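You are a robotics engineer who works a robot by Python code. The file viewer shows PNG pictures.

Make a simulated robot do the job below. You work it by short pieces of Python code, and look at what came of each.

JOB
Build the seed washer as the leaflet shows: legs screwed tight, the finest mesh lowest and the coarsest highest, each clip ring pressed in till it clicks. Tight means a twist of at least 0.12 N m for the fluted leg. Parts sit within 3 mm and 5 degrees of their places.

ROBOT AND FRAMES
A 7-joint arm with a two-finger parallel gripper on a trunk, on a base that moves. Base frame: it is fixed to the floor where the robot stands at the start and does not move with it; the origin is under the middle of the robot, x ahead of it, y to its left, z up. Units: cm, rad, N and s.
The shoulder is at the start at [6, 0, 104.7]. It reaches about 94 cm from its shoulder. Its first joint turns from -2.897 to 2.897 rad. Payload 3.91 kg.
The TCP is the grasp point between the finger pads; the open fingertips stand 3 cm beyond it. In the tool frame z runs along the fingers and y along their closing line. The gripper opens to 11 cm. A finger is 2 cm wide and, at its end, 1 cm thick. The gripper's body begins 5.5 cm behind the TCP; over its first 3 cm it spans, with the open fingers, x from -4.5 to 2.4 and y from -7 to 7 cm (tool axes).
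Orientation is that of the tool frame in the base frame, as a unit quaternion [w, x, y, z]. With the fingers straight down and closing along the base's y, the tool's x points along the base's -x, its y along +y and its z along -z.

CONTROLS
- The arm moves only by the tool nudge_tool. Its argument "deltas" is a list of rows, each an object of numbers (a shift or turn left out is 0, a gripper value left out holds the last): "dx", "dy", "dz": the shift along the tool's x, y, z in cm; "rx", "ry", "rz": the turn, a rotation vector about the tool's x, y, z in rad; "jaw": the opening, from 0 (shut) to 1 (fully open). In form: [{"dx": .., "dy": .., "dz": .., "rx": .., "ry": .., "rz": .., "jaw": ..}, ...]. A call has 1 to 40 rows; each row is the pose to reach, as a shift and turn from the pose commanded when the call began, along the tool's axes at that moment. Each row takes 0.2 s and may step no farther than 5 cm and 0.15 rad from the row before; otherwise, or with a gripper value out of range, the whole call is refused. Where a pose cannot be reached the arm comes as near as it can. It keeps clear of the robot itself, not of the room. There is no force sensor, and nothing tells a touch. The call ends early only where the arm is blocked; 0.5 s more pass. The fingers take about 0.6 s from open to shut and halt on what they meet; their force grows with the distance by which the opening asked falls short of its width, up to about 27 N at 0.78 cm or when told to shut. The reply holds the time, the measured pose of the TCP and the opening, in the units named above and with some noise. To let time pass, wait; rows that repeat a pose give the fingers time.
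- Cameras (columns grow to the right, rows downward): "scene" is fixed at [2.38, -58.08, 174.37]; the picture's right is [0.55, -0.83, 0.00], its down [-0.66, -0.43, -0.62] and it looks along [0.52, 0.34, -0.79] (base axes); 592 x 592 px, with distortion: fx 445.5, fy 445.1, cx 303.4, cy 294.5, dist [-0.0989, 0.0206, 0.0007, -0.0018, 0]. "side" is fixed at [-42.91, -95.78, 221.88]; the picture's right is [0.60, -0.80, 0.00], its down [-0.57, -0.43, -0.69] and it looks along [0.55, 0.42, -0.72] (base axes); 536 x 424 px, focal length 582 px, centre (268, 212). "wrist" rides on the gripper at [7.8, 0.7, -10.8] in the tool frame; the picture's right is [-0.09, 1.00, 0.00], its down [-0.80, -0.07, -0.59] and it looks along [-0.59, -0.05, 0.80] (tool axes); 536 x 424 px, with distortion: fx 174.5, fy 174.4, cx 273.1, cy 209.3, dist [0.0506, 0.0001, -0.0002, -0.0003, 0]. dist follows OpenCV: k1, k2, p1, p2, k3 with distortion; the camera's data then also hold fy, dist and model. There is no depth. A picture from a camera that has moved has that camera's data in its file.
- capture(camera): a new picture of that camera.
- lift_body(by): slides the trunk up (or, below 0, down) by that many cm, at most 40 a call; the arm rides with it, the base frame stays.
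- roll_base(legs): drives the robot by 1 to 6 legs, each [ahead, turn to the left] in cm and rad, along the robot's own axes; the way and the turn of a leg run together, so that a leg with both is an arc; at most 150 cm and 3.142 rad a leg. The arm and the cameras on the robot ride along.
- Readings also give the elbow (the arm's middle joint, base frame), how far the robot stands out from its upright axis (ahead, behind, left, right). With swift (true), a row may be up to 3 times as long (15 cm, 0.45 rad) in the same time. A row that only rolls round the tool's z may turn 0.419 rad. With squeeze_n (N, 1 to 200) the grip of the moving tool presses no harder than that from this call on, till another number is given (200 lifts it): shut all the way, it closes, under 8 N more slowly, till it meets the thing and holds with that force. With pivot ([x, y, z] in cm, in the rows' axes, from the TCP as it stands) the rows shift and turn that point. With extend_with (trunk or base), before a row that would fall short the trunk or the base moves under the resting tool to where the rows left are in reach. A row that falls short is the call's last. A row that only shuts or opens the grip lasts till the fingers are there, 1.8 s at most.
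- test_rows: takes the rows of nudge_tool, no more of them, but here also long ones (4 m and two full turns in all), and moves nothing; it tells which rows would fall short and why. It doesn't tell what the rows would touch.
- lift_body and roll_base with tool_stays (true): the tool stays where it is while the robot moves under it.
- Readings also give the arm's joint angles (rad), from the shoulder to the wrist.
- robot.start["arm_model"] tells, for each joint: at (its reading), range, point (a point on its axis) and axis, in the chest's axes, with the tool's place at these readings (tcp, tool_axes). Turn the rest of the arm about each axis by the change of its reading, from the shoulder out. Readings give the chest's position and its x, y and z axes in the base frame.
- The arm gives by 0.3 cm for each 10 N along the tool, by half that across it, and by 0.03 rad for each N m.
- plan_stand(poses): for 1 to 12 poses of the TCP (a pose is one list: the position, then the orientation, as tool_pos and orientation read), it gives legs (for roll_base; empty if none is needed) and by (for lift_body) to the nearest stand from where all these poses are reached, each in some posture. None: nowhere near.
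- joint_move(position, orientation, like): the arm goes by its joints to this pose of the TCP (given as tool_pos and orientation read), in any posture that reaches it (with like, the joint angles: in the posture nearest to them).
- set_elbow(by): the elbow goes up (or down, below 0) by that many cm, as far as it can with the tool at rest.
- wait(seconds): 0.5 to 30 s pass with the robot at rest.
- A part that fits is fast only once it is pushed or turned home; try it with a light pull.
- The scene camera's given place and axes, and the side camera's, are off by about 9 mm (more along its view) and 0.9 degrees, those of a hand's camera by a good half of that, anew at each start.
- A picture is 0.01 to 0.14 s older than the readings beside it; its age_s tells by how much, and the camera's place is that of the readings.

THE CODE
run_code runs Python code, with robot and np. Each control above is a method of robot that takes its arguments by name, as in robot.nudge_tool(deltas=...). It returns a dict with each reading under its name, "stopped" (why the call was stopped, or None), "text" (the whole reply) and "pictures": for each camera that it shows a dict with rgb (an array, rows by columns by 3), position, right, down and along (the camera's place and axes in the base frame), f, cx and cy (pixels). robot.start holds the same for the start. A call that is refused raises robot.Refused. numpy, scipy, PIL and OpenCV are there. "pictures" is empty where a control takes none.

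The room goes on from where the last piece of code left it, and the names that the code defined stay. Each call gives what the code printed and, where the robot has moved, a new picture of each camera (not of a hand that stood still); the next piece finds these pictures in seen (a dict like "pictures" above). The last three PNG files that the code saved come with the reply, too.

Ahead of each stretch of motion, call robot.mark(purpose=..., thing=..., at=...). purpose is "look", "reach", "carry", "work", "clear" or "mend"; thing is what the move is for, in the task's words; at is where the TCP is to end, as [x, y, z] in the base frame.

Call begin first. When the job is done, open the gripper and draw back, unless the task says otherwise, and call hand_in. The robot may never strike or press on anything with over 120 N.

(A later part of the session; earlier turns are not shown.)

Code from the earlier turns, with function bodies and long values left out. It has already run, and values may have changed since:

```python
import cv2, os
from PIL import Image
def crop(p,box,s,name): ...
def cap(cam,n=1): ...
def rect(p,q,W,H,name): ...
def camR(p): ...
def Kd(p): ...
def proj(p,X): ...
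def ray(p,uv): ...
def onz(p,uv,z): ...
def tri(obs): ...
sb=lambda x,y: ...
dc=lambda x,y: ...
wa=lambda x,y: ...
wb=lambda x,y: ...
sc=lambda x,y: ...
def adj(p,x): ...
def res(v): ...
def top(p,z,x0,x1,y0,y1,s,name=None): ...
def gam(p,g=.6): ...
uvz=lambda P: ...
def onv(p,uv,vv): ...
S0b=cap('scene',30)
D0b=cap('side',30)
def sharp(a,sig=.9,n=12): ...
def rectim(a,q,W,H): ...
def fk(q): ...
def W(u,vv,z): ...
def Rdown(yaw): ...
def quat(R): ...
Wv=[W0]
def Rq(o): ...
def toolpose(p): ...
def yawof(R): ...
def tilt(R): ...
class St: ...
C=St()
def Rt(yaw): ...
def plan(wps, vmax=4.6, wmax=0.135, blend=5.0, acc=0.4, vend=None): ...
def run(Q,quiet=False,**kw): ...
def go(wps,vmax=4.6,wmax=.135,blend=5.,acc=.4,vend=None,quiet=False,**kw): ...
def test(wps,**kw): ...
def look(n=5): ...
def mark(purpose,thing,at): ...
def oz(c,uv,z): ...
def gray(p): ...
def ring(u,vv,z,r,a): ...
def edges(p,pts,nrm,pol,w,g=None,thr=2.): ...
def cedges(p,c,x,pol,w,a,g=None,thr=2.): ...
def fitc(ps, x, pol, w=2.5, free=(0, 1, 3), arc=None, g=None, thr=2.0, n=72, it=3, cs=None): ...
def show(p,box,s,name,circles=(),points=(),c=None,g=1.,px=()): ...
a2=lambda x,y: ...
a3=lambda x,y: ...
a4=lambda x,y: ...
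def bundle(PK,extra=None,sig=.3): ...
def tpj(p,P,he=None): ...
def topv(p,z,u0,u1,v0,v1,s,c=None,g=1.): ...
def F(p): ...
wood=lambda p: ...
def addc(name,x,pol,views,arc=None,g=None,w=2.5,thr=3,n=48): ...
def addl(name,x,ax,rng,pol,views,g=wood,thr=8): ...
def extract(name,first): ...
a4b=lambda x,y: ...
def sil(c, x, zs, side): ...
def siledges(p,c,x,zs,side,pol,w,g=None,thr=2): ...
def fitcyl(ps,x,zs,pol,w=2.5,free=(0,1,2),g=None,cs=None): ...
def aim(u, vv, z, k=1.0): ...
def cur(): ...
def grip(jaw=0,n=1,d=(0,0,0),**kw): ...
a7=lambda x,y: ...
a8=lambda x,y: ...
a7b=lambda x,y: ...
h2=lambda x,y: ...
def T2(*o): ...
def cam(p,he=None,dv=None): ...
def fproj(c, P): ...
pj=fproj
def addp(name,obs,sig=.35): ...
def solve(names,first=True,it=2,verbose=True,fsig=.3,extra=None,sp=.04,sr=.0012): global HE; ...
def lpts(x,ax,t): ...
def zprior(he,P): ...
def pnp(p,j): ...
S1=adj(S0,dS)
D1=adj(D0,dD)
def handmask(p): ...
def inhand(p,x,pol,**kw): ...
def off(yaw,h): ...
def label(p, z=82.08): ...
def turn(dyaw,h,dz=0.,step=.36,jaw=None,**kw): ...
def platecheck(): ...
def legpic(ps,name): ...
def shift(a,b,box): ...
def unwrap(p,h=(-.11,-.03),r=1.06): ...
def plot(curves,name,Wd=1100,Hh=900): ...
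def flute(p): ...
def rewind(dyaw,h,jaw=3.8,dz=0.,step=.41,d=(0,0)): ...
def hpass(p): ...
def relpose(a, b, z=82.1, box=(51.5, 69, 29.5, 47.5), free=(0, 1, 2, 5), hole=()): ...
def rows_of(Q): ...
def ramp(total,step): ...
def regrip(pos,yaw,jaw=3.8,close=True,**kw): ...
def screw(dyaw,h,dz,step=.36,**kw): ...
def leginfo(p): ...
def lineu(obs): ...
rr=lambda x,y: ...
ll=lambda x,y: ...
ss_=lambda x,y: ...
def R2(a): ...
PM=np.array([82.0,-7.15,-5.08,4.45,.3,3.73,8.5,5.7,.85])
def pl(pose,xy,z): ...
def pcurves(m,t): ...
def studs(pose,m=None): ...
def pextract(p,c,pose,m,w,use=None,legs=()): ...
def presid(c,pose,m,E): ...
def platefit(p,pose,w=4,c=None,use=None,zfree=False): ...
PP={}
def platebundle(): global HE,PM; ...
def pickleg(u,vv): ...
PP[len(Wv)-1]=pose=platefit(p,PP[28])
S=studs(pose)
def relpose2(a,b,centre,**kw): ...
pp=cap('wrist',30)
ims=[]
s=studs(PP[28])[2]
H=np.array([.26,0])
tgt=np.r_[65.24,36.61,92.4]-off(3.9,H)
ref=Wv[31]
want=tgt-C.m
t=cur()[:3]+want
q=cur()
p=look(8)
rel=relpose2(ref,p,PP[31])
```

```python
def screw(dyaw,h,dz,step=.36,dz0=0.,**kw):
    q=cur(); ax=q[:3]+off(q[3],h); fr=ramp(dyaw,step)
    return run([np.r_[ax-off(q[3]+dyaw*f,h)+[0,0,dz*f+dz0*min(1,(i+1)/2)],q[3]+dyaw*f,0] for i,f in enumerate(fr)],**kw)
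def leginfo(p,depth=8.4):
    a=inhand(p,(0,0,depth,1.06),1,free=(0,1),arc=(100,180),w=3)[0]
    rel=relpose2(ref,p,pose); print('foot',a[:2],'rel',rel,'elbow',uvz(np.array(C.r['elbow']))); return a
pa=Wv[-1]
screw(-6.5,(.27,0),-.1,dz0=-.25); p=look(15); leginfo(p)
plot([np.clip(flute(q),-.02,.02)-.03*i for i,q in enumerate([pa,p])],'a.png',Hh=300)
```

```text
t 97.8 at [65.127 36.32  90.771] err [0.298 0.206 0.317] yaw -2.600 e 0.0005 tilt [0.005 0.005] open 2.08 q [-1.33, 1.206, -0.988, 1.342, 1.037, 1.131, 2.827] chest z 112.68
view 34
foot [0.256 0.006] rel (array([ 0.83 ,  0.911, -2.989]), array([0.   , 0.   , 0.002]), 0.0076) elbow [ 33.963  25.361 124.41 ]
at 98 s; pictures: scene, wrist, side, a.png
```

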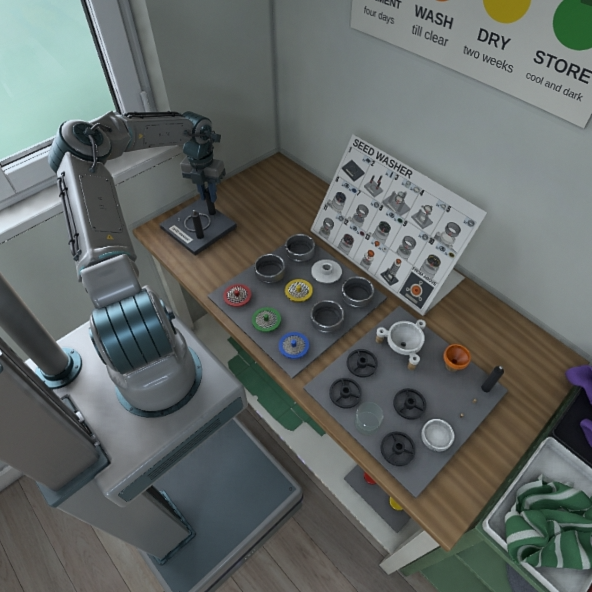

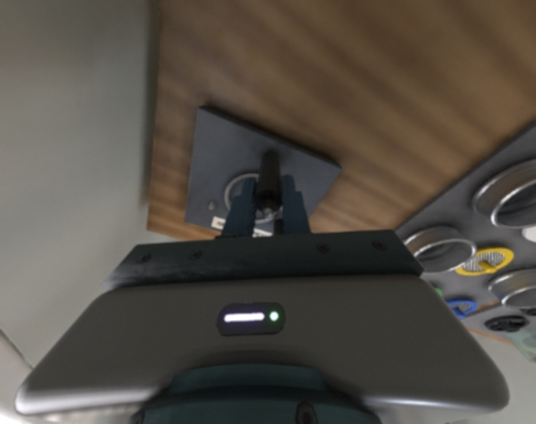

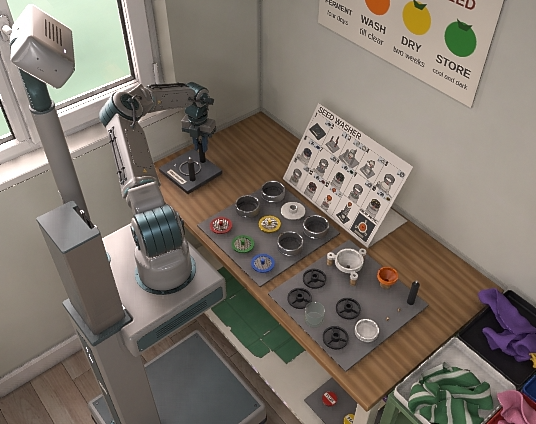

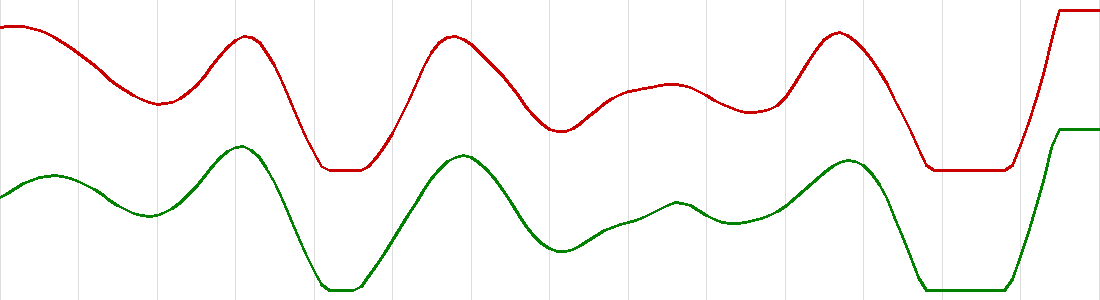

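```python
ax=cur()[:3]+off(C.yaw,(.26,0)); zc=90.6
for k in range(3):
    regrip((ax[0],ax[1],zc),3.9); pa=look(15); a=leginfo(pa)
    h=np.array([np.clip(a[0],-.3,.3),0]); ax=cur()[:3]+off(C.yaw,h)
    screw(-6.5,h,-.1); p=look(15); leginfo(p); zc-=.1
    print('lag',round(C.eyaw,4),'open',pa['jaw'],p['jaw'])
plot([np.clip(flute(q),-.02,.02)-.03*i for i,q in enumerate(Wv[-6:])],'a.png',Hh=700)
```

```text
t 102.6 at [65.212 36.38  90.738] err [0.16  0.132 0.138] yaw 3.900 e -0.0034 tilt [-0.003  0.004] open 2.04 q [-0.618, 0.986, 0.319, 1.33, -0.342, 0.88, -2.866] chest z 112.72
view 35
foot [0.149 0.033] rel (array([ 1.001,  0.946, -3.069]), array([0.   , 0.   , 0.004]), 0.0073) elbow [ 48.96   11.707 130.64 ]
t 107.0 at [65.145 36.338 90.607] err [0.112 0.064 0.107] yaw -2.600 e -0.0064 tilt [-0.    -0.001] open 2.04 q [-1.325, 1.222, -0.991, 1.325, 1.042, 1.143, 2.84] chest z 112.73
view 36
foot [ 0.168 -0.009] rel (array([ 0.901,  1.006, -3.242]), array([0.   , 0.   , 0.002]), 0.0081) elbow [ 34.286  25.561 124.   ]
lag -0.0064 open 2.04 2.04
t 112.1 at [65.357 36.577 90.644] err [0.196 0.226 0.144] yaw 3.900 e 0.0033 tilt [-0.001 -0.002] open 2.1 q [-0.621, 0.995, 0.321, 1.316, -0.351, 0.885, -2.868] chest z 112.78
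view 37
foot [-0.047  0.008] rel (array([ 1.155,  1.122, -3.156]), array([0.   , 0.   , 0.004]), 0.0083) elbow [ 49.102  11.844 130.43 ]
t 116.6 at [65.385 36.621 90.438] err [0.219 0.278 0.038] yaw -2.600 e -0.0044 tilt [-0.     0.001] open 2.1 q [-1.319, 1.215, -0.983, 1.321, 1.033, 1.138, 2.841] chest z 112.58
view 38
foot [-0.063 -0.005] rel (array([ 1.066,  1.092, -3.331]), array([0.   , 0.   , 0.002]), 0.0079) elbow [ 34.401  25.722 123.92 ]
lag -0.0044 open 2.1 2.1
t 121.8 at [65.315 36.445 90.585] err [0.189 0.126 0.185] yaw 3.900 e 0.0020 tilt [ 0.    -0.001] open 2.05 q [-0.613, 0.993, 0.335, 1.325, -0.368, 0.885, -2.854] chest z 112.62
view 39
foot [ 0.065 -0.014] rel (array([ 1.057,  1.018, -3.289]), array([0.   , 0.   , 0.004]), 0.0077) elbow [ 49.043  11.316 130.33 ]
t 126.2 at [65.314 36.562 90.37 ] err [0.196 0.232 0.07 ] yaw -2.600 e 0.0012 tilt [0.002 0.001] open 2.1 q [-1.319, 1.216, -0.979, 1.325, 1.035, 1.131, 2.831] chest z 112.77
view 40
foot [-0.01  -0.008] rel (array([ 1.008,  1.053, -3.401]), array([0.  , 0.  , 0.01]), 0.0078) elbow [ 34.376  25.655 123.95 ]
lag 0.0012 open 2.05 2.1
at 126 s; pictures: scene, wrist, side, a.png
```

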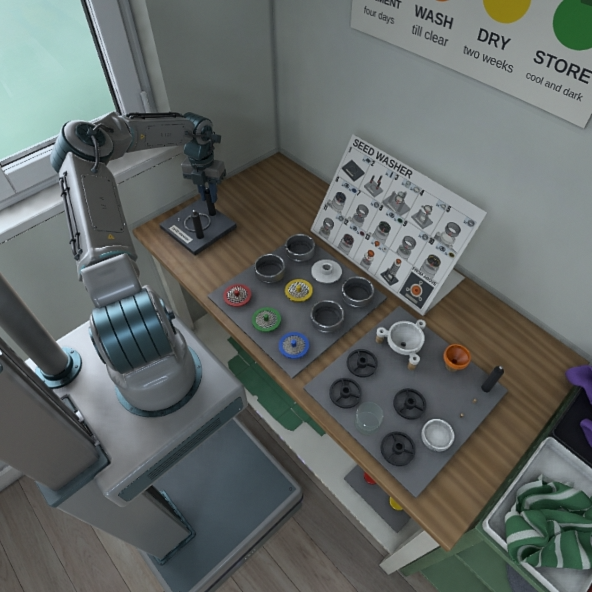

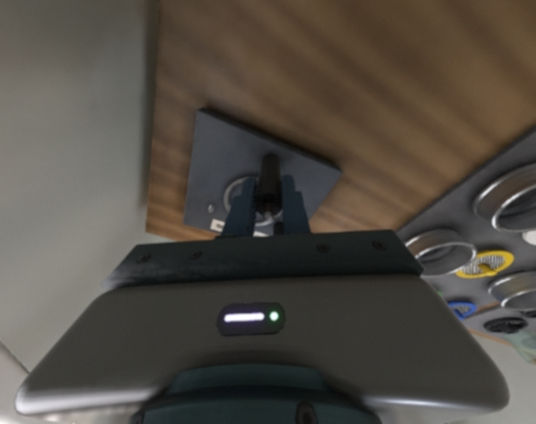

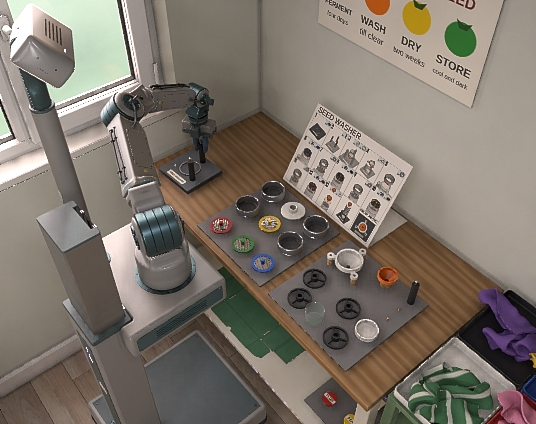

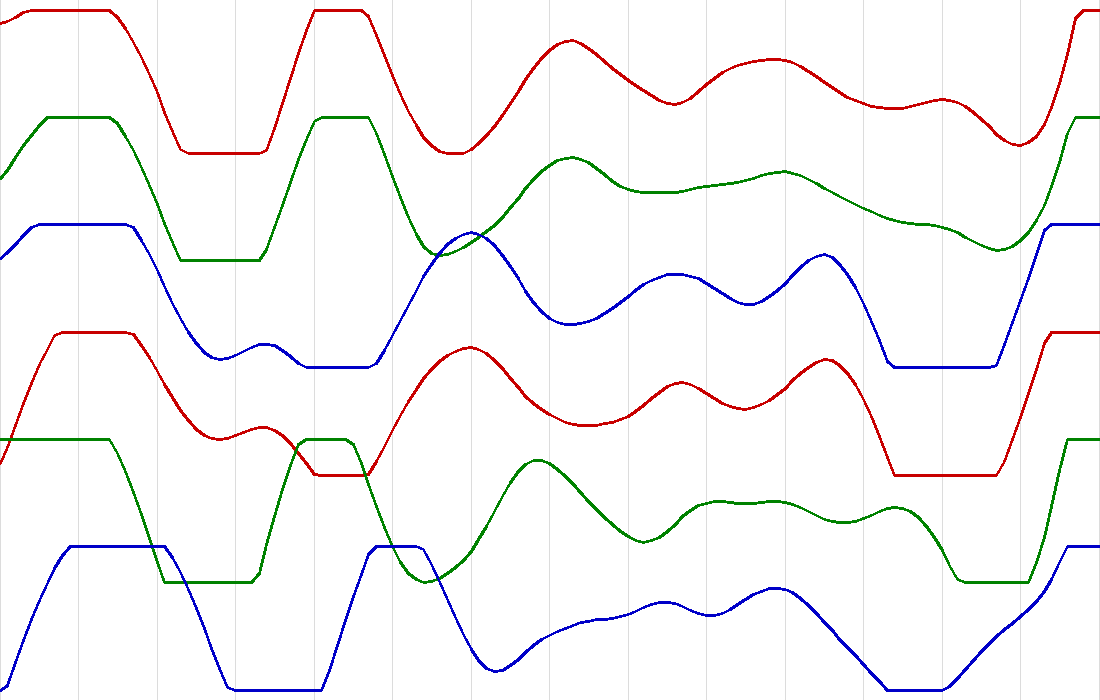

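```python
q=cur(); mark('clear','second leg',(q[0],q[1],98))
e=q.copy(); e[4]=4.2; run([e],quiet=True)
mark('reach','third leg',(77.25,-52.8,89.4))
go([(q[0],q[1],98.5,None,4.5),(68,-35,100,-.3,5),(77.2,-52.8,99,0,5),(77.2,-52.8,95.5,0,5)],blend=[4,12,3]); p=look(8)
x=fitc(p,(77.3,-52.8,80.85,1.06),1,free=(0,1),arc=(100,180)); print(x,fitc.q)
print(fitcyl([p],(x[0],-52.8,1.05),np.linspace(82,88,15),1,free=(1,2)))
show(p,(215,115,335,235),7,'a.png',[(x[0],x[1],80.85,1.06),(x[0],x[1],89.2,1.06),(x[0],x[1],90.4,.4)],g=.6);
```

```text
t 132.2 at [ 77.306 -52.924  95.333] err [ 0.106 -0.124 -0.167] yaw 0.000 e -0.0025 tilt [-0.001 -0.004] open 5.03 q [0.504, 1.183, -0.499, 0.801, 0.485, 1.244, -0.862] chest z 112.66
view 41
[ 77.17  -52.866  80.85    1.06 ] (32, 0.03)
[ 77.17  -52.924   0.973]
at 132 s; pictures: scene, wrist, side, a.png
```

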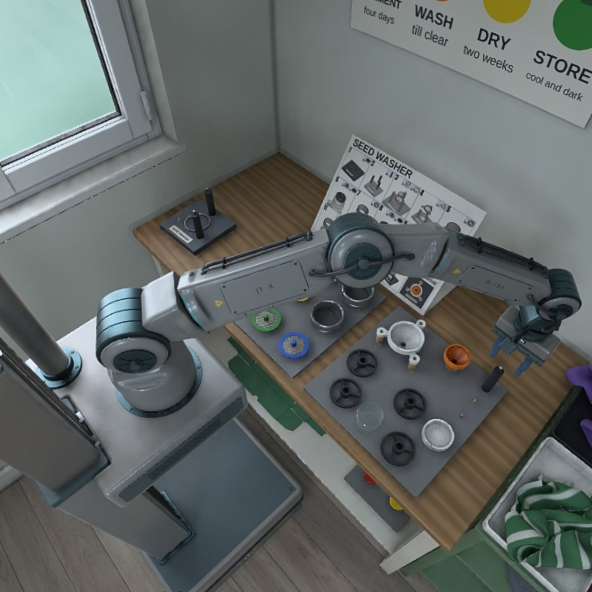

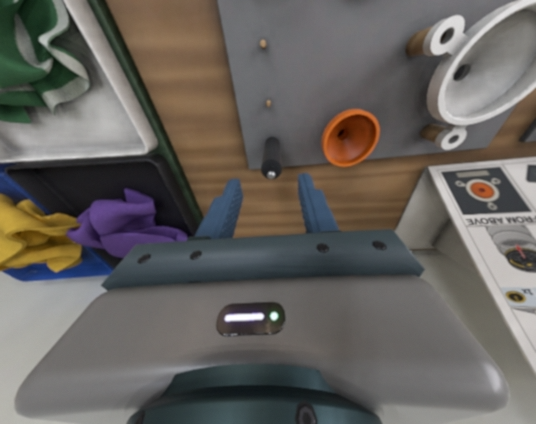

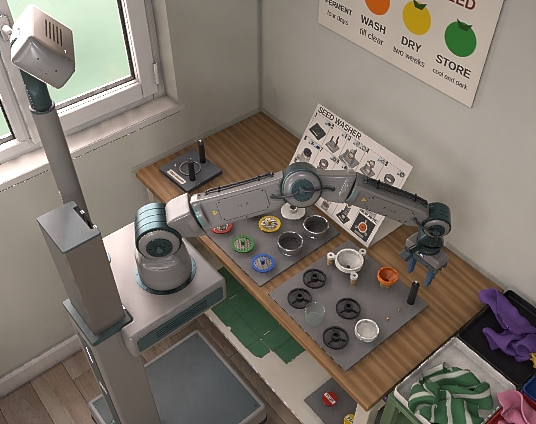

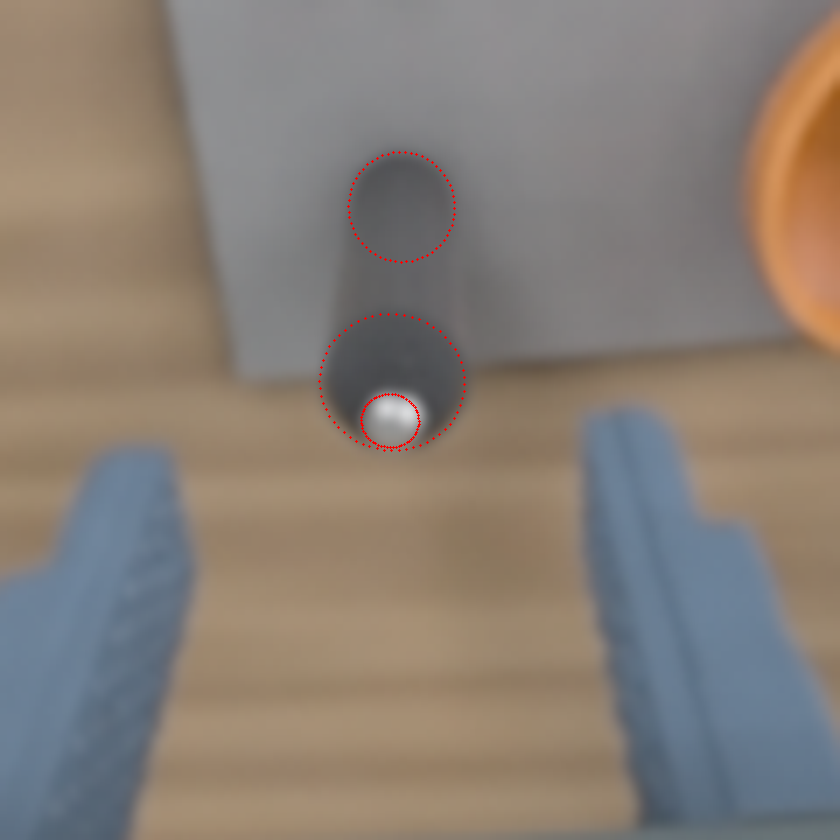

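```python
pickleg(77.08,-52.86)
S=studs(PP[28]); mark('carry','third leg',(S[3][0],S[3][1],91.2))
q=cur(); pre=S[3]-off(3.8,(1.7,0))-[.15,.2,0]
go([(q[0],q[1],98,0),(66,-30,102,.8),(pre[0],pre[1]-1,104,3.7),(pre[0],pre[1],93.5,3.8)],blend=[5,12,4],wmax=.145); p=look(25)
PP[len(Wv)-1]=pose=platefit(p,PP[28]); print(pose,platefit.q); S=studs(pose); print(S)
print('in hand',inhand(p,(0,0,8.4,1.06),1,free=(0,1),arc=(100,180),w=3))
s=S[3]; print(fitc(p,(s[0],s[1],PM[0],.3),-1,w=1.5,free=(0,1),arc=(90,180),thr=1),fitc.q)
show(p,(210,90,370,240),6,'a.png',[(*S[3],.3),(*S[3][:2],83.4,.3),(*pose[:2],82.76,3.7)],g=.6);
```

```text
t 133.9 at [ 77.219 -52.786  89.443] err [ 0.245 -0.05  -0.087] yaw 0.000 e -0.0014 tilt [-0.001 -0.002] open 2.08 q [0.51, 1.257, -0.471, 0.82, 0.492, 1.15, -0.871] chest z 112.66
view 42
in hand (array([ 0.038, -0.038,  8.4  ,  1.06 ]), (32, 0.04))
t 140.6 at [54.936 39.784 93.702] err [0.077 0.318 0.202] yaw 3.800 e -0.0016 tilt [-0.004  0.003] open 2.08 q [-0.738, 0.862, 0.363, 1.504, -0.365, 0.843, -2.559] chest z 112.74
view 43
[59.383 36.147  0.068] (93, 0.2, 0.0)
{1: array([56.891, 31.066, 82.279]), 2: array([65.03 , 36.53 , 82.279]), 3: array([56.228, 40.847, 82.279])}
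in hand (array([ 0.036, -0.038,  8.4  ,  1.06 ]), (32, 0.12))
[56.142 40.856 82.279  0.3  ] (36, 0.13)
at 141 s; pictures: scene, wrist, side, a.png
```

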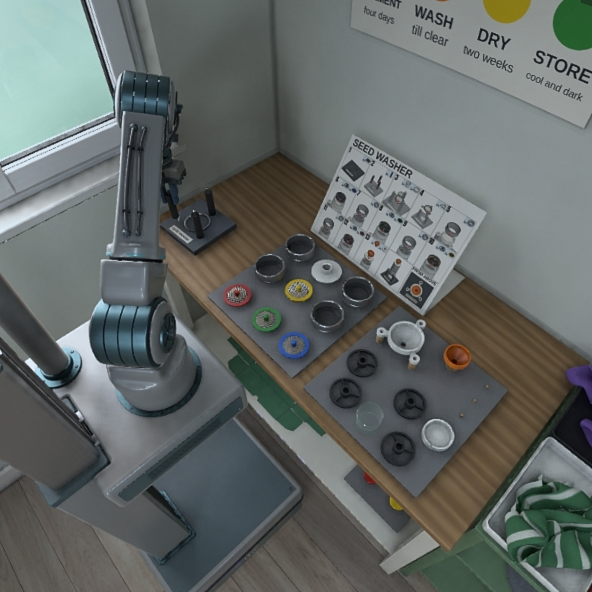

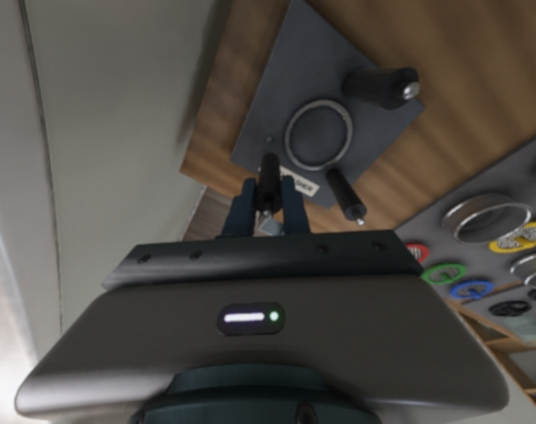

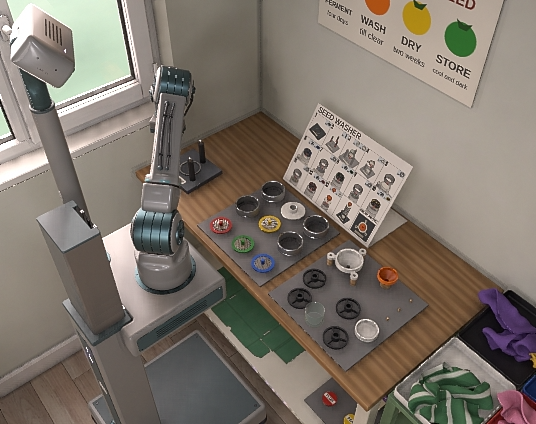

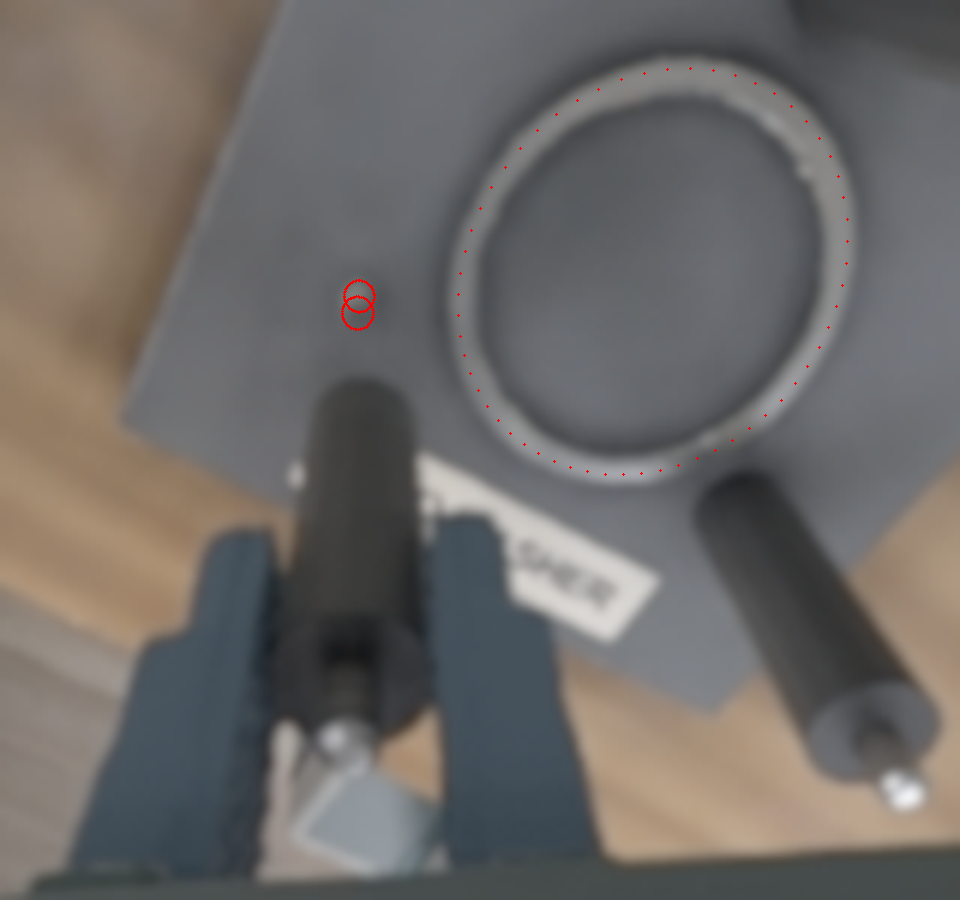

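```python
g=gray(Wv[43]); xs=np.argmin(cv2.GaussianBlur(g,(0,0),1)[128:133,30:60].mean(0))+30
print('sill lower',lineu([(cam(Wv[17]),rr(540,662)),(cam(Wv[11]),rr(500,568)),(cam(Wv[7]),ll(230,325)),(cam(Wv[43]),(xs,130))]))
H=np.array([.06,-.03]); tgt=np.r_[56.19,40.86,92.4]-off(3.8,H); ref=Wv[43]; want=tgt-C.m
t=cur()[:3]+want
go([(t[0],t[1],t[2]+.8),tuple(t)],vmax=2,blend=.6); p=look(10)
rel=relpose2(ref,p,pose); left=want-rel[0]; print('want',want,'got',rel,'left',left); print(platefit(p,pose),platefit.q)
```

```text
sill lower (array([51.478, 95.063]), array([-0.03,  0.17, -0.17,  0.04]))
t 141.4 at [56.139 40.619 92.273] err [0.055 0.138 0.075] yaw 3.800 e -0.0013 tilt [-0.004  0.   ] open 2.08 q [-0.74, 0.915, 0.358, 1.44, -0.374, 0.857, -2.571] chest z 112.74
view 44
want [ 1.225  1.016 -1.302] got (array([ 1.162,  0.824, -1.393]), array([0.   , 0.   , 0.006]), 0.0081) left [0.063 0.191 0.091]
[59.431 36.178  0.07 ] (83, 0.09, -0.0)
at 141 s; pictures: scene, wrist, side
```

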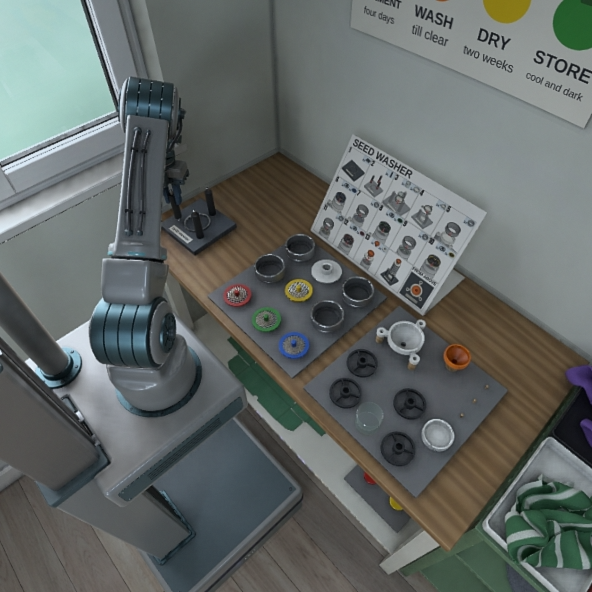

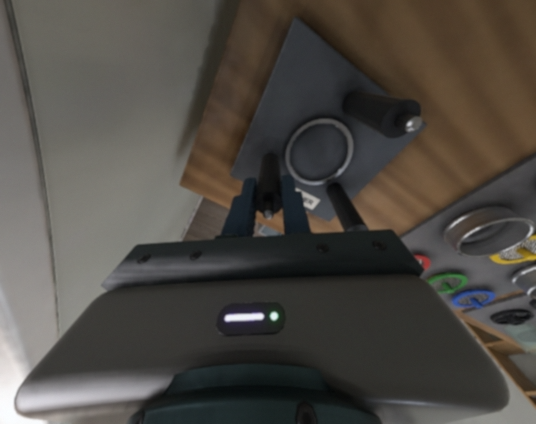

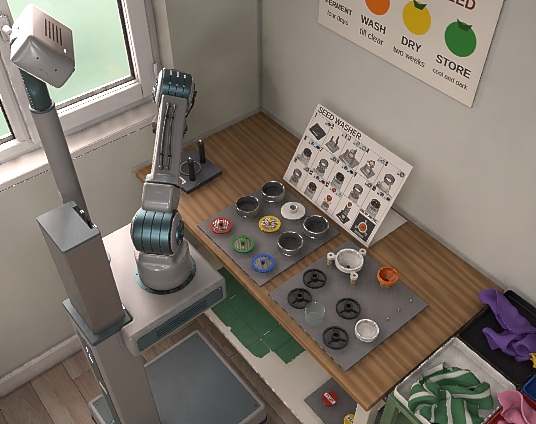

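```python
mark('work','third leg',(56.2,40.8,90.6))
q=cur(); Q=[np.r_[q[0]+.06,q[1]+.19,q[2]-dz,q[3],0] for dz in(.1,.3,.7,1.1,1.35)]; run(Q); p=look(10)
rel=relpose2(ref,p,pose); print('left',want-rel[0],'z',uvz(ref['tp'])[2]+rel[0][2],C.r['tool_pos'][2],inhand(p,(0,0,8.4,1.06),1,free=(0,1),arc=(100,180),w=3))
```

```text
t 142.6 at [56.254 40.857 91.071] err [0.11  0.186 0.223] yaw 3.800 e -0.0005 tilt [-0.003 -0.   ] open 2.08 q [-0.747, 0.941, 0.353, 1.429, -0.382, 0.841, -2.564] chest z 112.74
view 45
left [-0.017 -0.008  1.351] z 91.04907430972649 90.93 (array([0.09 , 0.007, 8.4  , 1.06 ]), (32, 0.09))
at 143 s; pictures: scene, wrist, side
```

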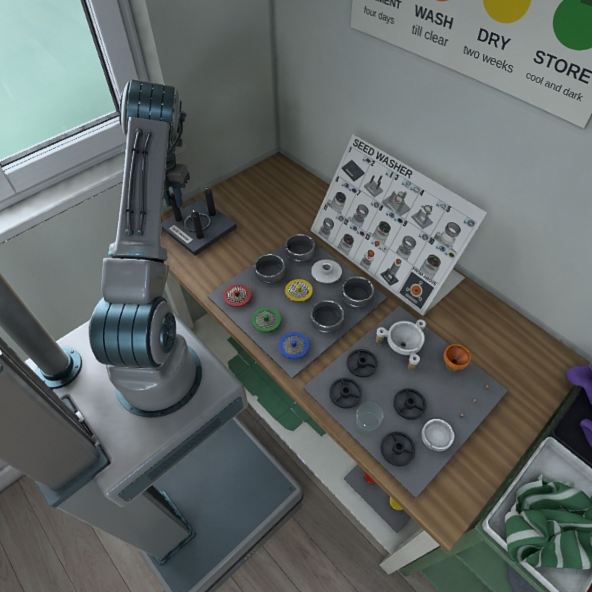

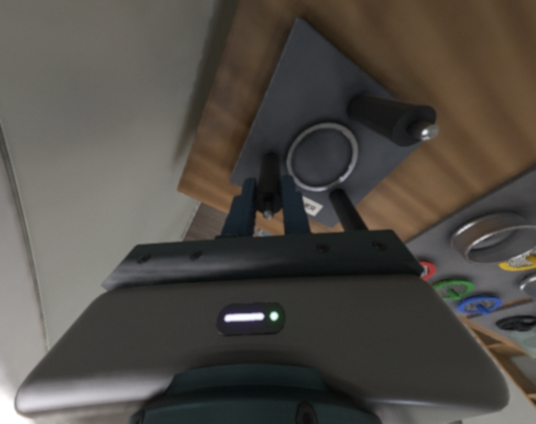

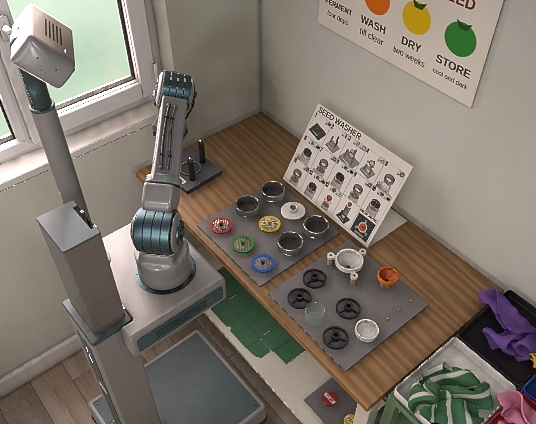

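```python
def leginfo(p,depth=8.4):
    a=inhand(p,(0,0,depth,1.06),1,free=(0,1),arc=(100,180),w=3)[0]
    ps=platefit(p,pose,zfree=True); print('foot',a[:2],'plate',ps.round(3),platefit.q,'z',C.m[2].round(2),C.r['tool_pos'][2],'elbow',uvz(np.array(C.r['elbow']))); return a
screw(-4.6,(.06,0),-.08,dz0=-.22); p=look(15); leginfo(p)
```

```text
t 145.8 at [56.335 40.813 91.023] err [0.102 0.148 0.475] yaw -0.800 e 0.0026 tilt [-0.    -0.004] open 2.08 q [-1.375, 1.033, -0.682, 1.426, 0.73, 0.946, 1.304] chest z 112.74
view 46
foot [0.094 0.021] plate [59.415 36.185  0.065] (78, 0.06, 0.17) z 91.02 90.82 elbow [ 31.265  23.741 129.54 ]
at 146 s; pictures: scene, wrist, side
```

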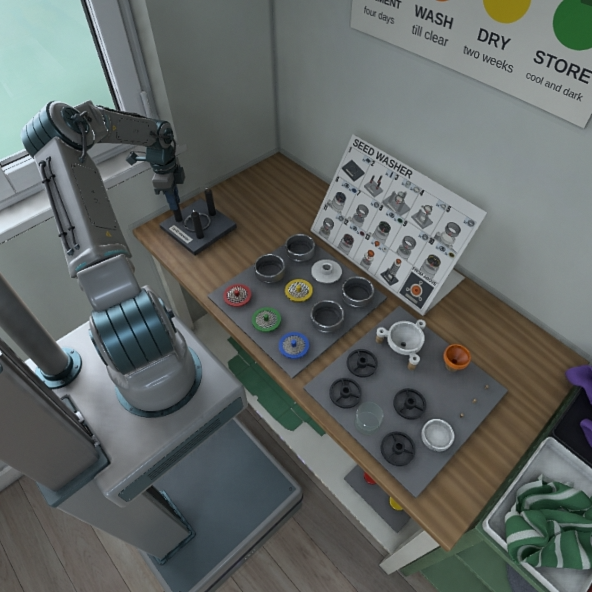

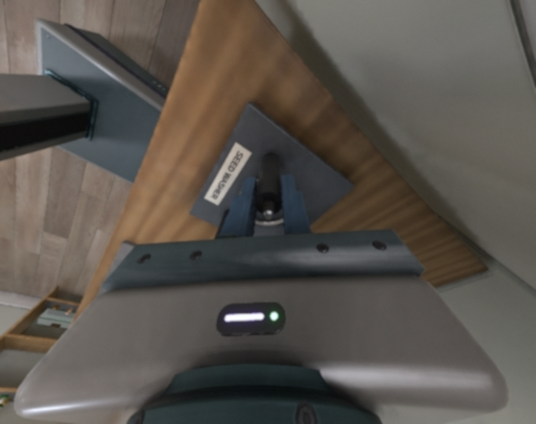

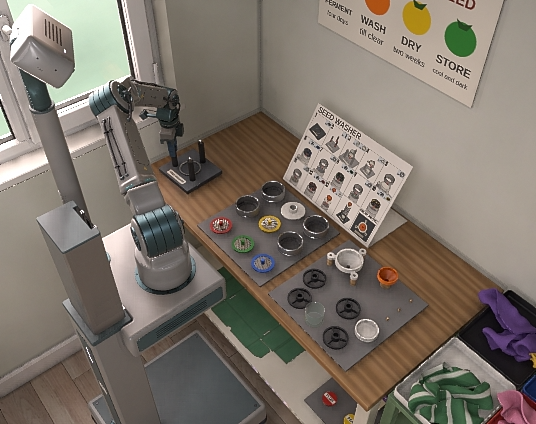

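```python
ax=cur()[:3]+off(C.yaw,(.08,0)); zc=90.68; i0=len(Wv)
for k in range(4):
    regrip((ax[0],ax[1],zc),3.8); pa=look(15); a=leginfo(pa)
    h=np.array([np.clip(a[0],-.3,.3),0]); ax=cur()[:3]+off(C.yaw,h*.6)
    screw(-4.6,h,-.08); p=look(15); leginfo(p); zc-=.07
    print('lag',round(C.eyaw,4),'open',pa['jaw'],p['jaw'])
    if abs(pa['jaw']-p['jaw'])>.025: break
plot([np.clip(flute(q),-.02,.02)-.03*i for i,q in enumerate(Wv[i0:])],'a.png',Hh=800)
```

```text
t 149.8 at [56.465 40.879 90.886] err [0.287 0.157 0.206] yaw 3.800 e 0.0035 tilt [-0.004  0.002] open 2.07 q [-0.744, 0.944, 0.354, 1.428, -0.384, 0.838, -2.571] chest z 112.73
view 47
foot [-0.057 -0.008] plate [59.606 36.184  0.073] (77, 0.11, -0.03) z 90.89 90.83 elbow [ 45.886  14.377 131.78 ]
t 153.0 at [56.287 40.735 90.759] err [0.194 0.006 0.159] yaw -0.800 e -0.0037 tilt [ 0.001 -0.004] open 2.07 q [-1.381, 1.04, -0.691, 1.428, 0.744, 0.948, 1.302] chest z 112.74
view 48
foot [-0.05   0.015] plate [59.445 36.071  0.067] (78, 0.08, 0.13) z 90.76 90.57 elbow [ 31.038  24.478 129.58 ]
lag -0.0037 open 2.07 2.07
t 157.8 at [56.271 40.889 90.639] err [0.12  0.187 0.029] yaw 3.800 e -0.0010 tilt [-0.002 -0.001] open 2.05 q [-0.747, 0.946, 0.353, 1.429, -0.389, 0.836, -2.562] chest z 112.76
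view 49
foot [-0.044 -0.027] plate [59.425 36.208  0.071] (82, 0.14, -0.13) z 90.64 90.52 elbow [ 45.712  14.418 131.99 ]
t 161.0 at [56.281 40.823 90.629] err [0.195 0.117 0.099] yaw -0.800 e -0.0046 tilt [ 0.003 -0.001] open 2.05 q [-1.381, 1.035, -0.689, 1.435, 0.744, 0.939, 1.299] chest z 112.69
view 50
foot [-0.044 -0.019] plate [59.434 36.182  0.067] (78, 0.05, 0.06) z 90.63 90.55 elbow [ 31.43   24.171 129.67 ]
lag -0.0046 open 2.05 2.05
t 165.8 at [56.274 40.781 90.782] err [0.144 0.096 0.242] yaw 3.800 e 0.0021 tilt [-0.001  0.001] open 2.08 q [-0.749, 0.942, 0.347, 1.431, -0.379, 0.836, -2.573] chest z 112.7
view 51
foot [0.075 0.002] plate [59.501 36.124  0.069] (84, 0.12, -0.11) z 90.78 90.71 elbow [ 45.792  14.427 132.11 ]
t 169.0 at [56.421 40.798 90.747] err [0.18  0.121 0.287] yaw -0.800 e -0.0005 tilt [-0.001 -0.004] open 2.08 q [-1.382, 1.044, -0.698, 1.428, 0.752, 0.949, 1.293] chest z 112.79
view 52
foot [0.083 0.006] plate [59.516 36.197  0.069] (78, 0.08, 0.12) z 90.75 90.65 elbow [ 31.214  24.387 129.81 ]
lag -0.0005 open 2.08 2.08
t 173.3 at [56.209 40.827 90.574] err [0.044 0.115 0.104] yaw 3.800 e 0.0007 tilt [-0.003 -0.   ] open 2.08 q [-0.749, 0.948, 0.349, 1.429, -0.38, 0.833, -2.571] chest z 112.76
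view 53
foot [ 0.024 -0.005] plate [59.419 36.163  0.071] (77, 0.13, -0.08) z 90.57 90.5 elbow [ 45.436  14.671 131.72 ]
t 176.5 at [56.371 40.802 90.467] err [0.17  0.092 0.077] yaw -0.800 e -0.0040 tilt [ 0.001 -0.003] open 2.08 q [-1.377, 1.037, -0.684, 1.429, 0.737, 0.941, 1.306] chest z 112.48
view 54
foot [ 0.019 -0.002] plate [59.486 36.193  0.068] (78, 0.08, 0.05) z 90.47 90.51 elbow [ 31.412  24.033 129.39 ]
lag -0.004 open 2.08 2.08
at 176 s; pictures: scene, wrist, side, a.png
```

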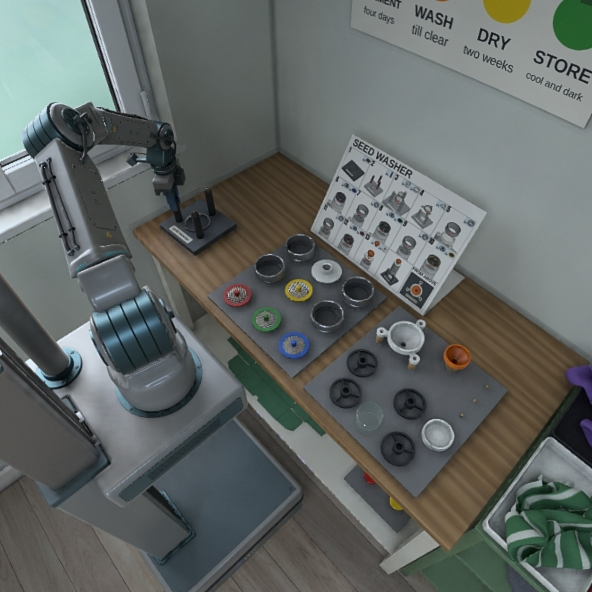

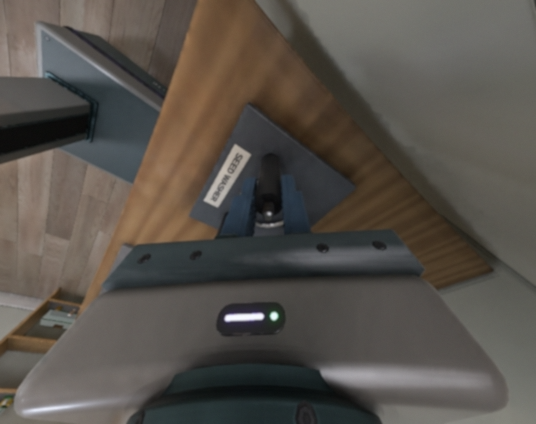

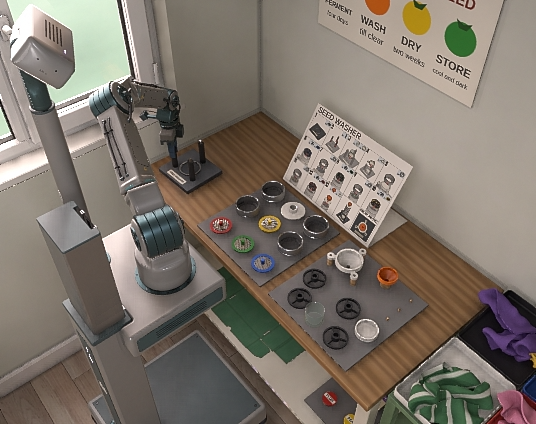

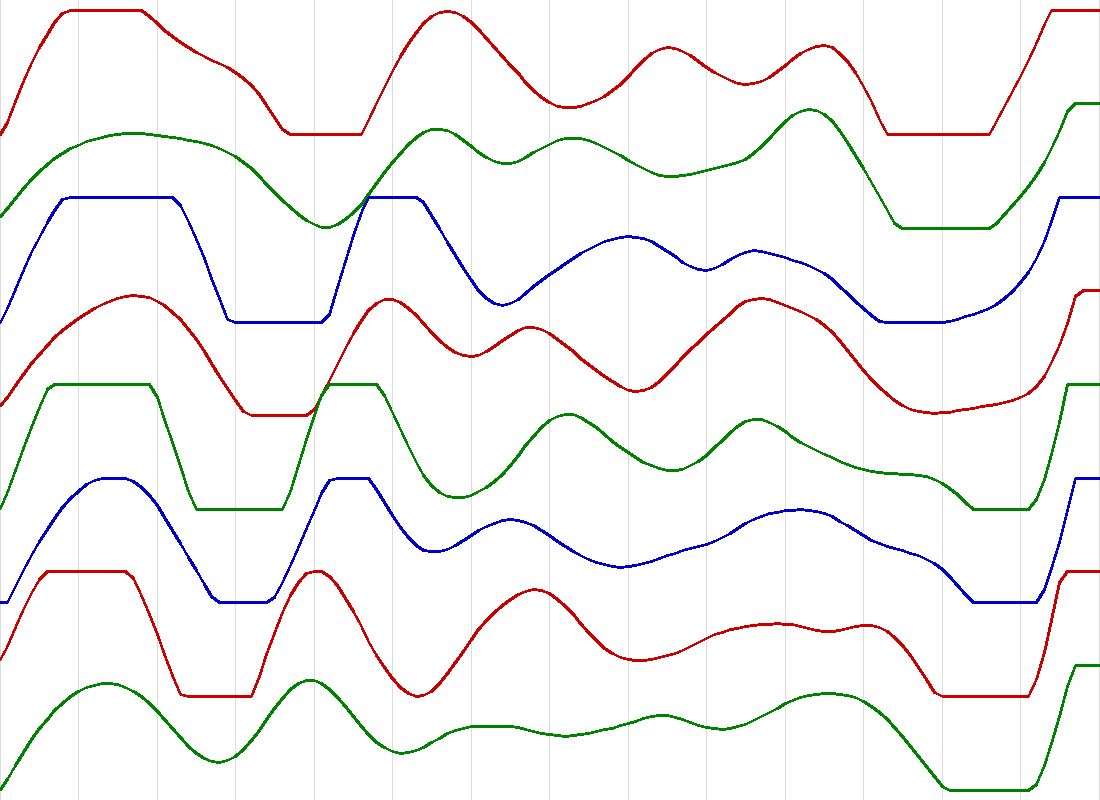

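```python
i0=len(Wv)
regrip((ax[0],ax[1],zc),3.8); pa=look(15); a=leginfo(pa)
h=np.array([np.clip(a[0],-.3,.3),0]); ax=cur()[:3]+off(C.yaw,h*.6)
screw(-4.6,h,-.06); p=look(15); leginfo(p); zc-=.05
print('lag',round(C.eyaw,4),'open',pa['jaw'],p['jaw'])
plot([np.clip(flute(q),-.02,.02)-.03*i for i,q in enumerate(Wv[i0:])],'a.png',Hh=300)
```

```text
t 180.8 at [56.336 40.873 90.649] err [0.159 0.152 0.249] yaw 3.800 e 0.0012 tilt [-0.006  0.002] open 2.09 q [-0.747, 0.946, 0.349, 1.428, -0.377, 0.833, -2.576] chest z 112.59
view 55
foot [-0.045  0.035] plate [59.477 36.145  0.072] (77, 0.12, 0.01) z 90.65 90.56 elbow [ 45.942  14.534 132.01 ]
t 184.0 at [56.206 40.882 90.619] err [0.095 0.155 0.279] yaw -0.800 e 0.0117 tilt [-0.005  0.001] open 2.08 q [-1.384, 1.047, -0.7, 1.428, 0.763, 0.949, 1.276] chest z 112.72
view 56
foot [-0.126  0.004] plate [59.347 36.176  0.06 ] (78, 0.08, 0.2) z 90.62 90.46 elbow [ 31.19   24.401 129.16 ]
lag 0.0117 open 2.09 2.08
at 184 s; pictures: scene, wrist, side, a.png
```

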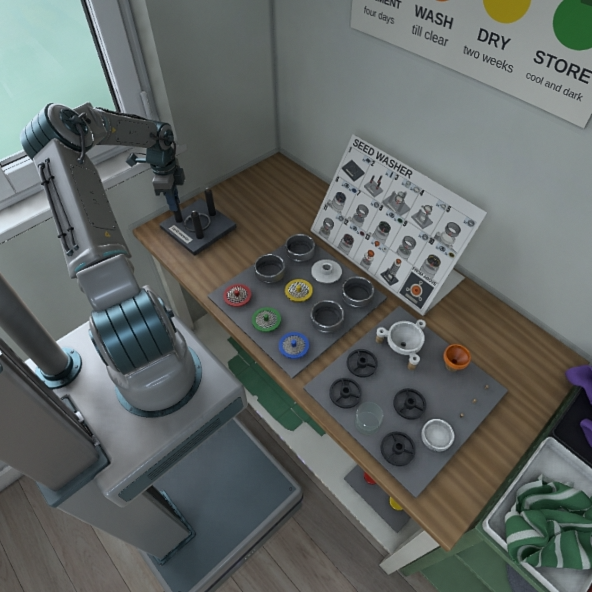

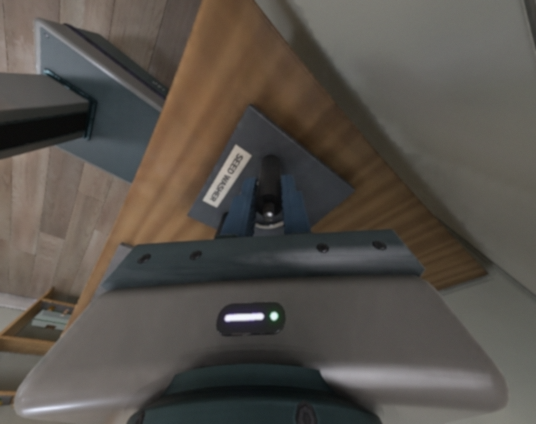

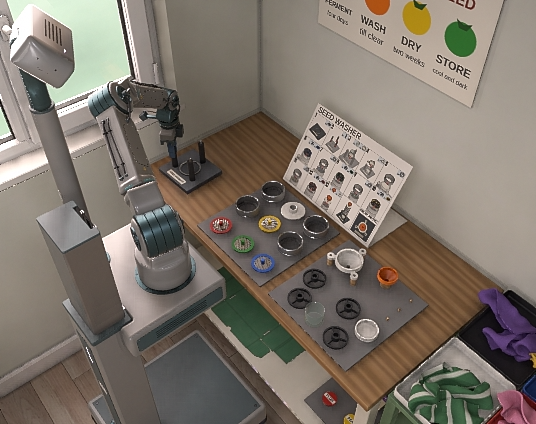

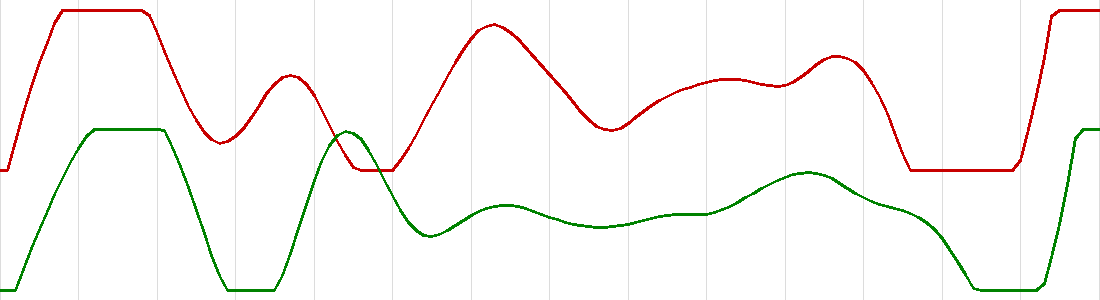

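```python
p=Wv[28]; c=cam(p,dv=np.zeros(6)); o=p['tR'].T@(c['position']-p['tp'])
g=gray(Wv[3]); 
for uv in[(265,237.5),(137,244.5),(391,230)]:
    r=p['tR'].T@ray(c,uv)[0]; print('rail edge at z=-5.5',o+r*(-5.5-o[2])/r[2])
for i in(2,3,4,5): Wv[i]['dv']=np.zeros(6)
vs=[Wv[i] for i in(2,3,4,5,29)]
for pol,r,arc in((2,3.15,None),(-1,3.35,(0,90)),(1,3.0,(90,180))):
    try: print(pol,fitc(vs[1:],(59.75,-51.7,82.4,r),pol,free=(0,1,2,3),arc=arc,w=1.5),fitc.q)
    except Exception as e: print(e)
x=(59.75,-51.7)
cs=[(*x,82.6,3.35),(*x,80.85,3.2)]
a=show(D0b,(350,313,385,348),16,'a.png',cs,c=D1,g=.8); b=show(S0b,(417,414,457,454),14,'a.png',cs,c=S1,g=.8)
c_=show(Wv[2],(208,187,243,222),16,'a.png',cs,g=.9); d_=show(Wv[5],(213,10,333,130),560/120,'a.png',cs,g=.9)
Image.fromarray(np.vstack([np.hstack([a,b]),np.hstack([c_,d_[:560,:560]])])).save('a.png')
```

```text
rail edge at z=-5.5 [ 2.292  0.285 -5.5  ]
rail edge at z=-5.5 [ 2.362 -5.155 -5.5  ]
rail edge at z=-5.5 [ 2.339  5.285 -5.5  ]
2 [ 59.772 -51.68   82.48    3.127] (252, 0.28)
-1 [ 59.806 -51.671  82.74    3.203] (110, 0.2)
1 [ 59.815 -51.747  82.329   2.945] (136, 0.37)
at 184 s; pictures: a.png
```

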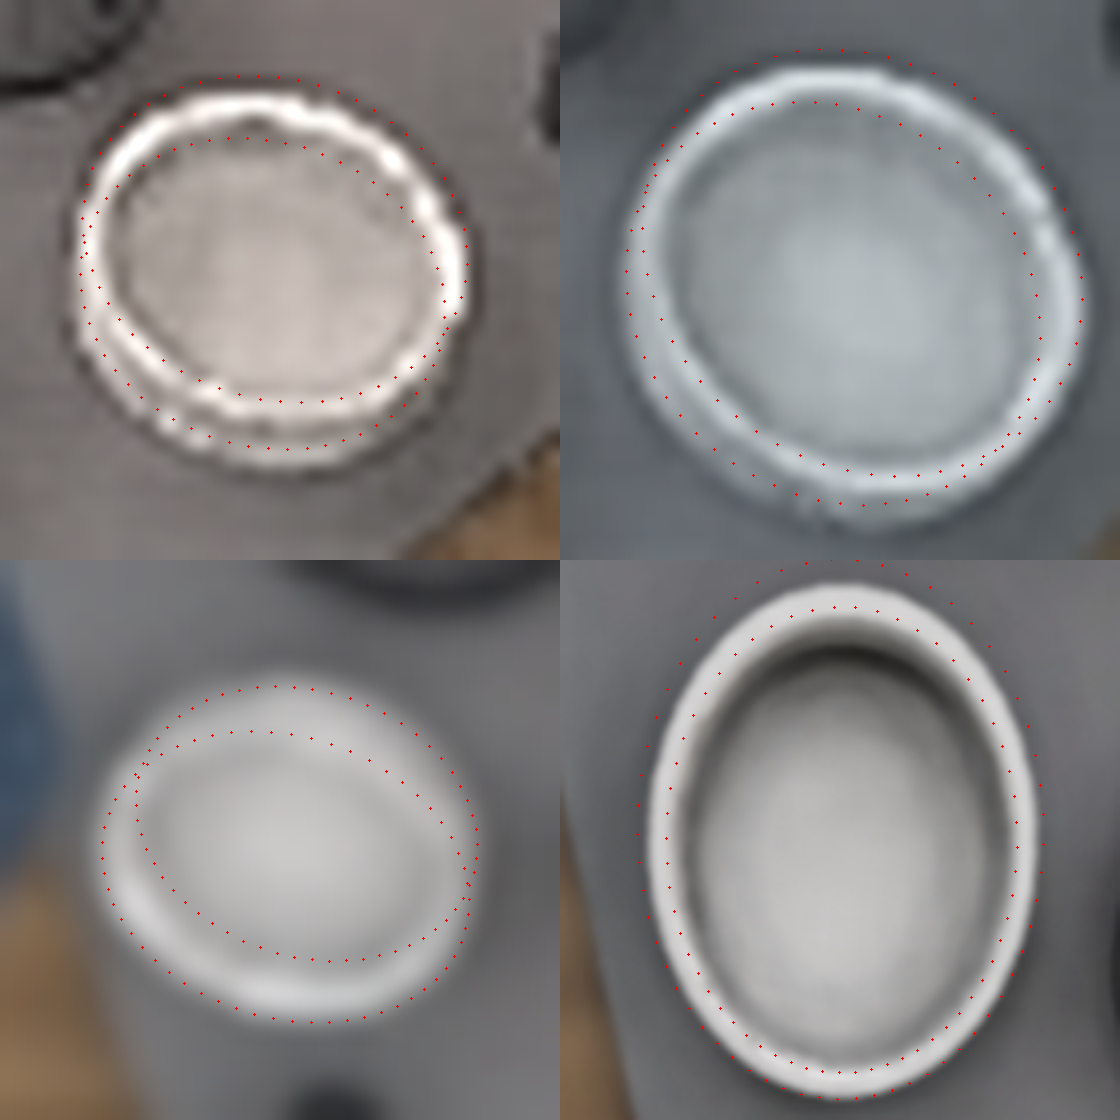

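```python
q=cur(); mark('clear','third leg',(q[0],q[1],98))
e=q.copy(); e[4]=4.2; run([e],quiet=True)
t=np.array([59.78,-51.68,0])-off(.48,(.3,0))
mark('reach','dish',(t[0],t[1],84.8))
go([(q[0],q[1],99,None,4.5),(57,20,100,-.4,6),(t[0],t[1]+3,96,.48,8.6),(t[0],t[1],89.5,.48,8.6)],blend=[4,8,5]); p=look(8)
for z in(82.4,82.6,82.8): print(fitc(p,(59.78,-51.68,z,3.13),2),fitc.q)
print('multi',fitc([Wv[i] for i in(3,4,5,29)]+[p],(59.78,-51.68,82.5,3.13),2,free=(0,1,2,3)),fitc([Wv[i] for i in(3,4,5)]+[p],(59.78,-51.68,82.6,3.25),-1,free=(0,1,2,3),arc=(0,80)))
print('foot',fitc(p,(59.78,-51.68,80.85,3.27),-1,free=(2,),arc=(130,180)))
show(p,(190,90,400,250),5,'a.png',[(59.78,-51.68,82.6,3.27),(59.78,-51.68,80.85,3.27)],g=.9);
```

```text
t 190.2 at [ 59.823 -51.451  89.409] err [-0.223  0.091 -0.091] yaw 0.480 e -0.0024 tilt [0.    0.002] open 8.59 q [0.562, 0.915, -0.442, 1.59, 0.517, 0.757, -1.702] chest z 112.58
view 57
[ 59.697 -51.73   82.4     3.118] (72, 0.22)
[ 59.615 -51.756  82.6     3.082] (72, 0.22)
[ 59.534 -51.781  82.8     3.047] (72, 0.22)
multi [ 59.767 -51.686  82.288   3.153] [ 59.823 -51.682  82.157   3.304]
foot [ 59.78  -51.68   80.431   3.27 ]
at 190 s; pictures: scene, wrist, side, a.png
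```

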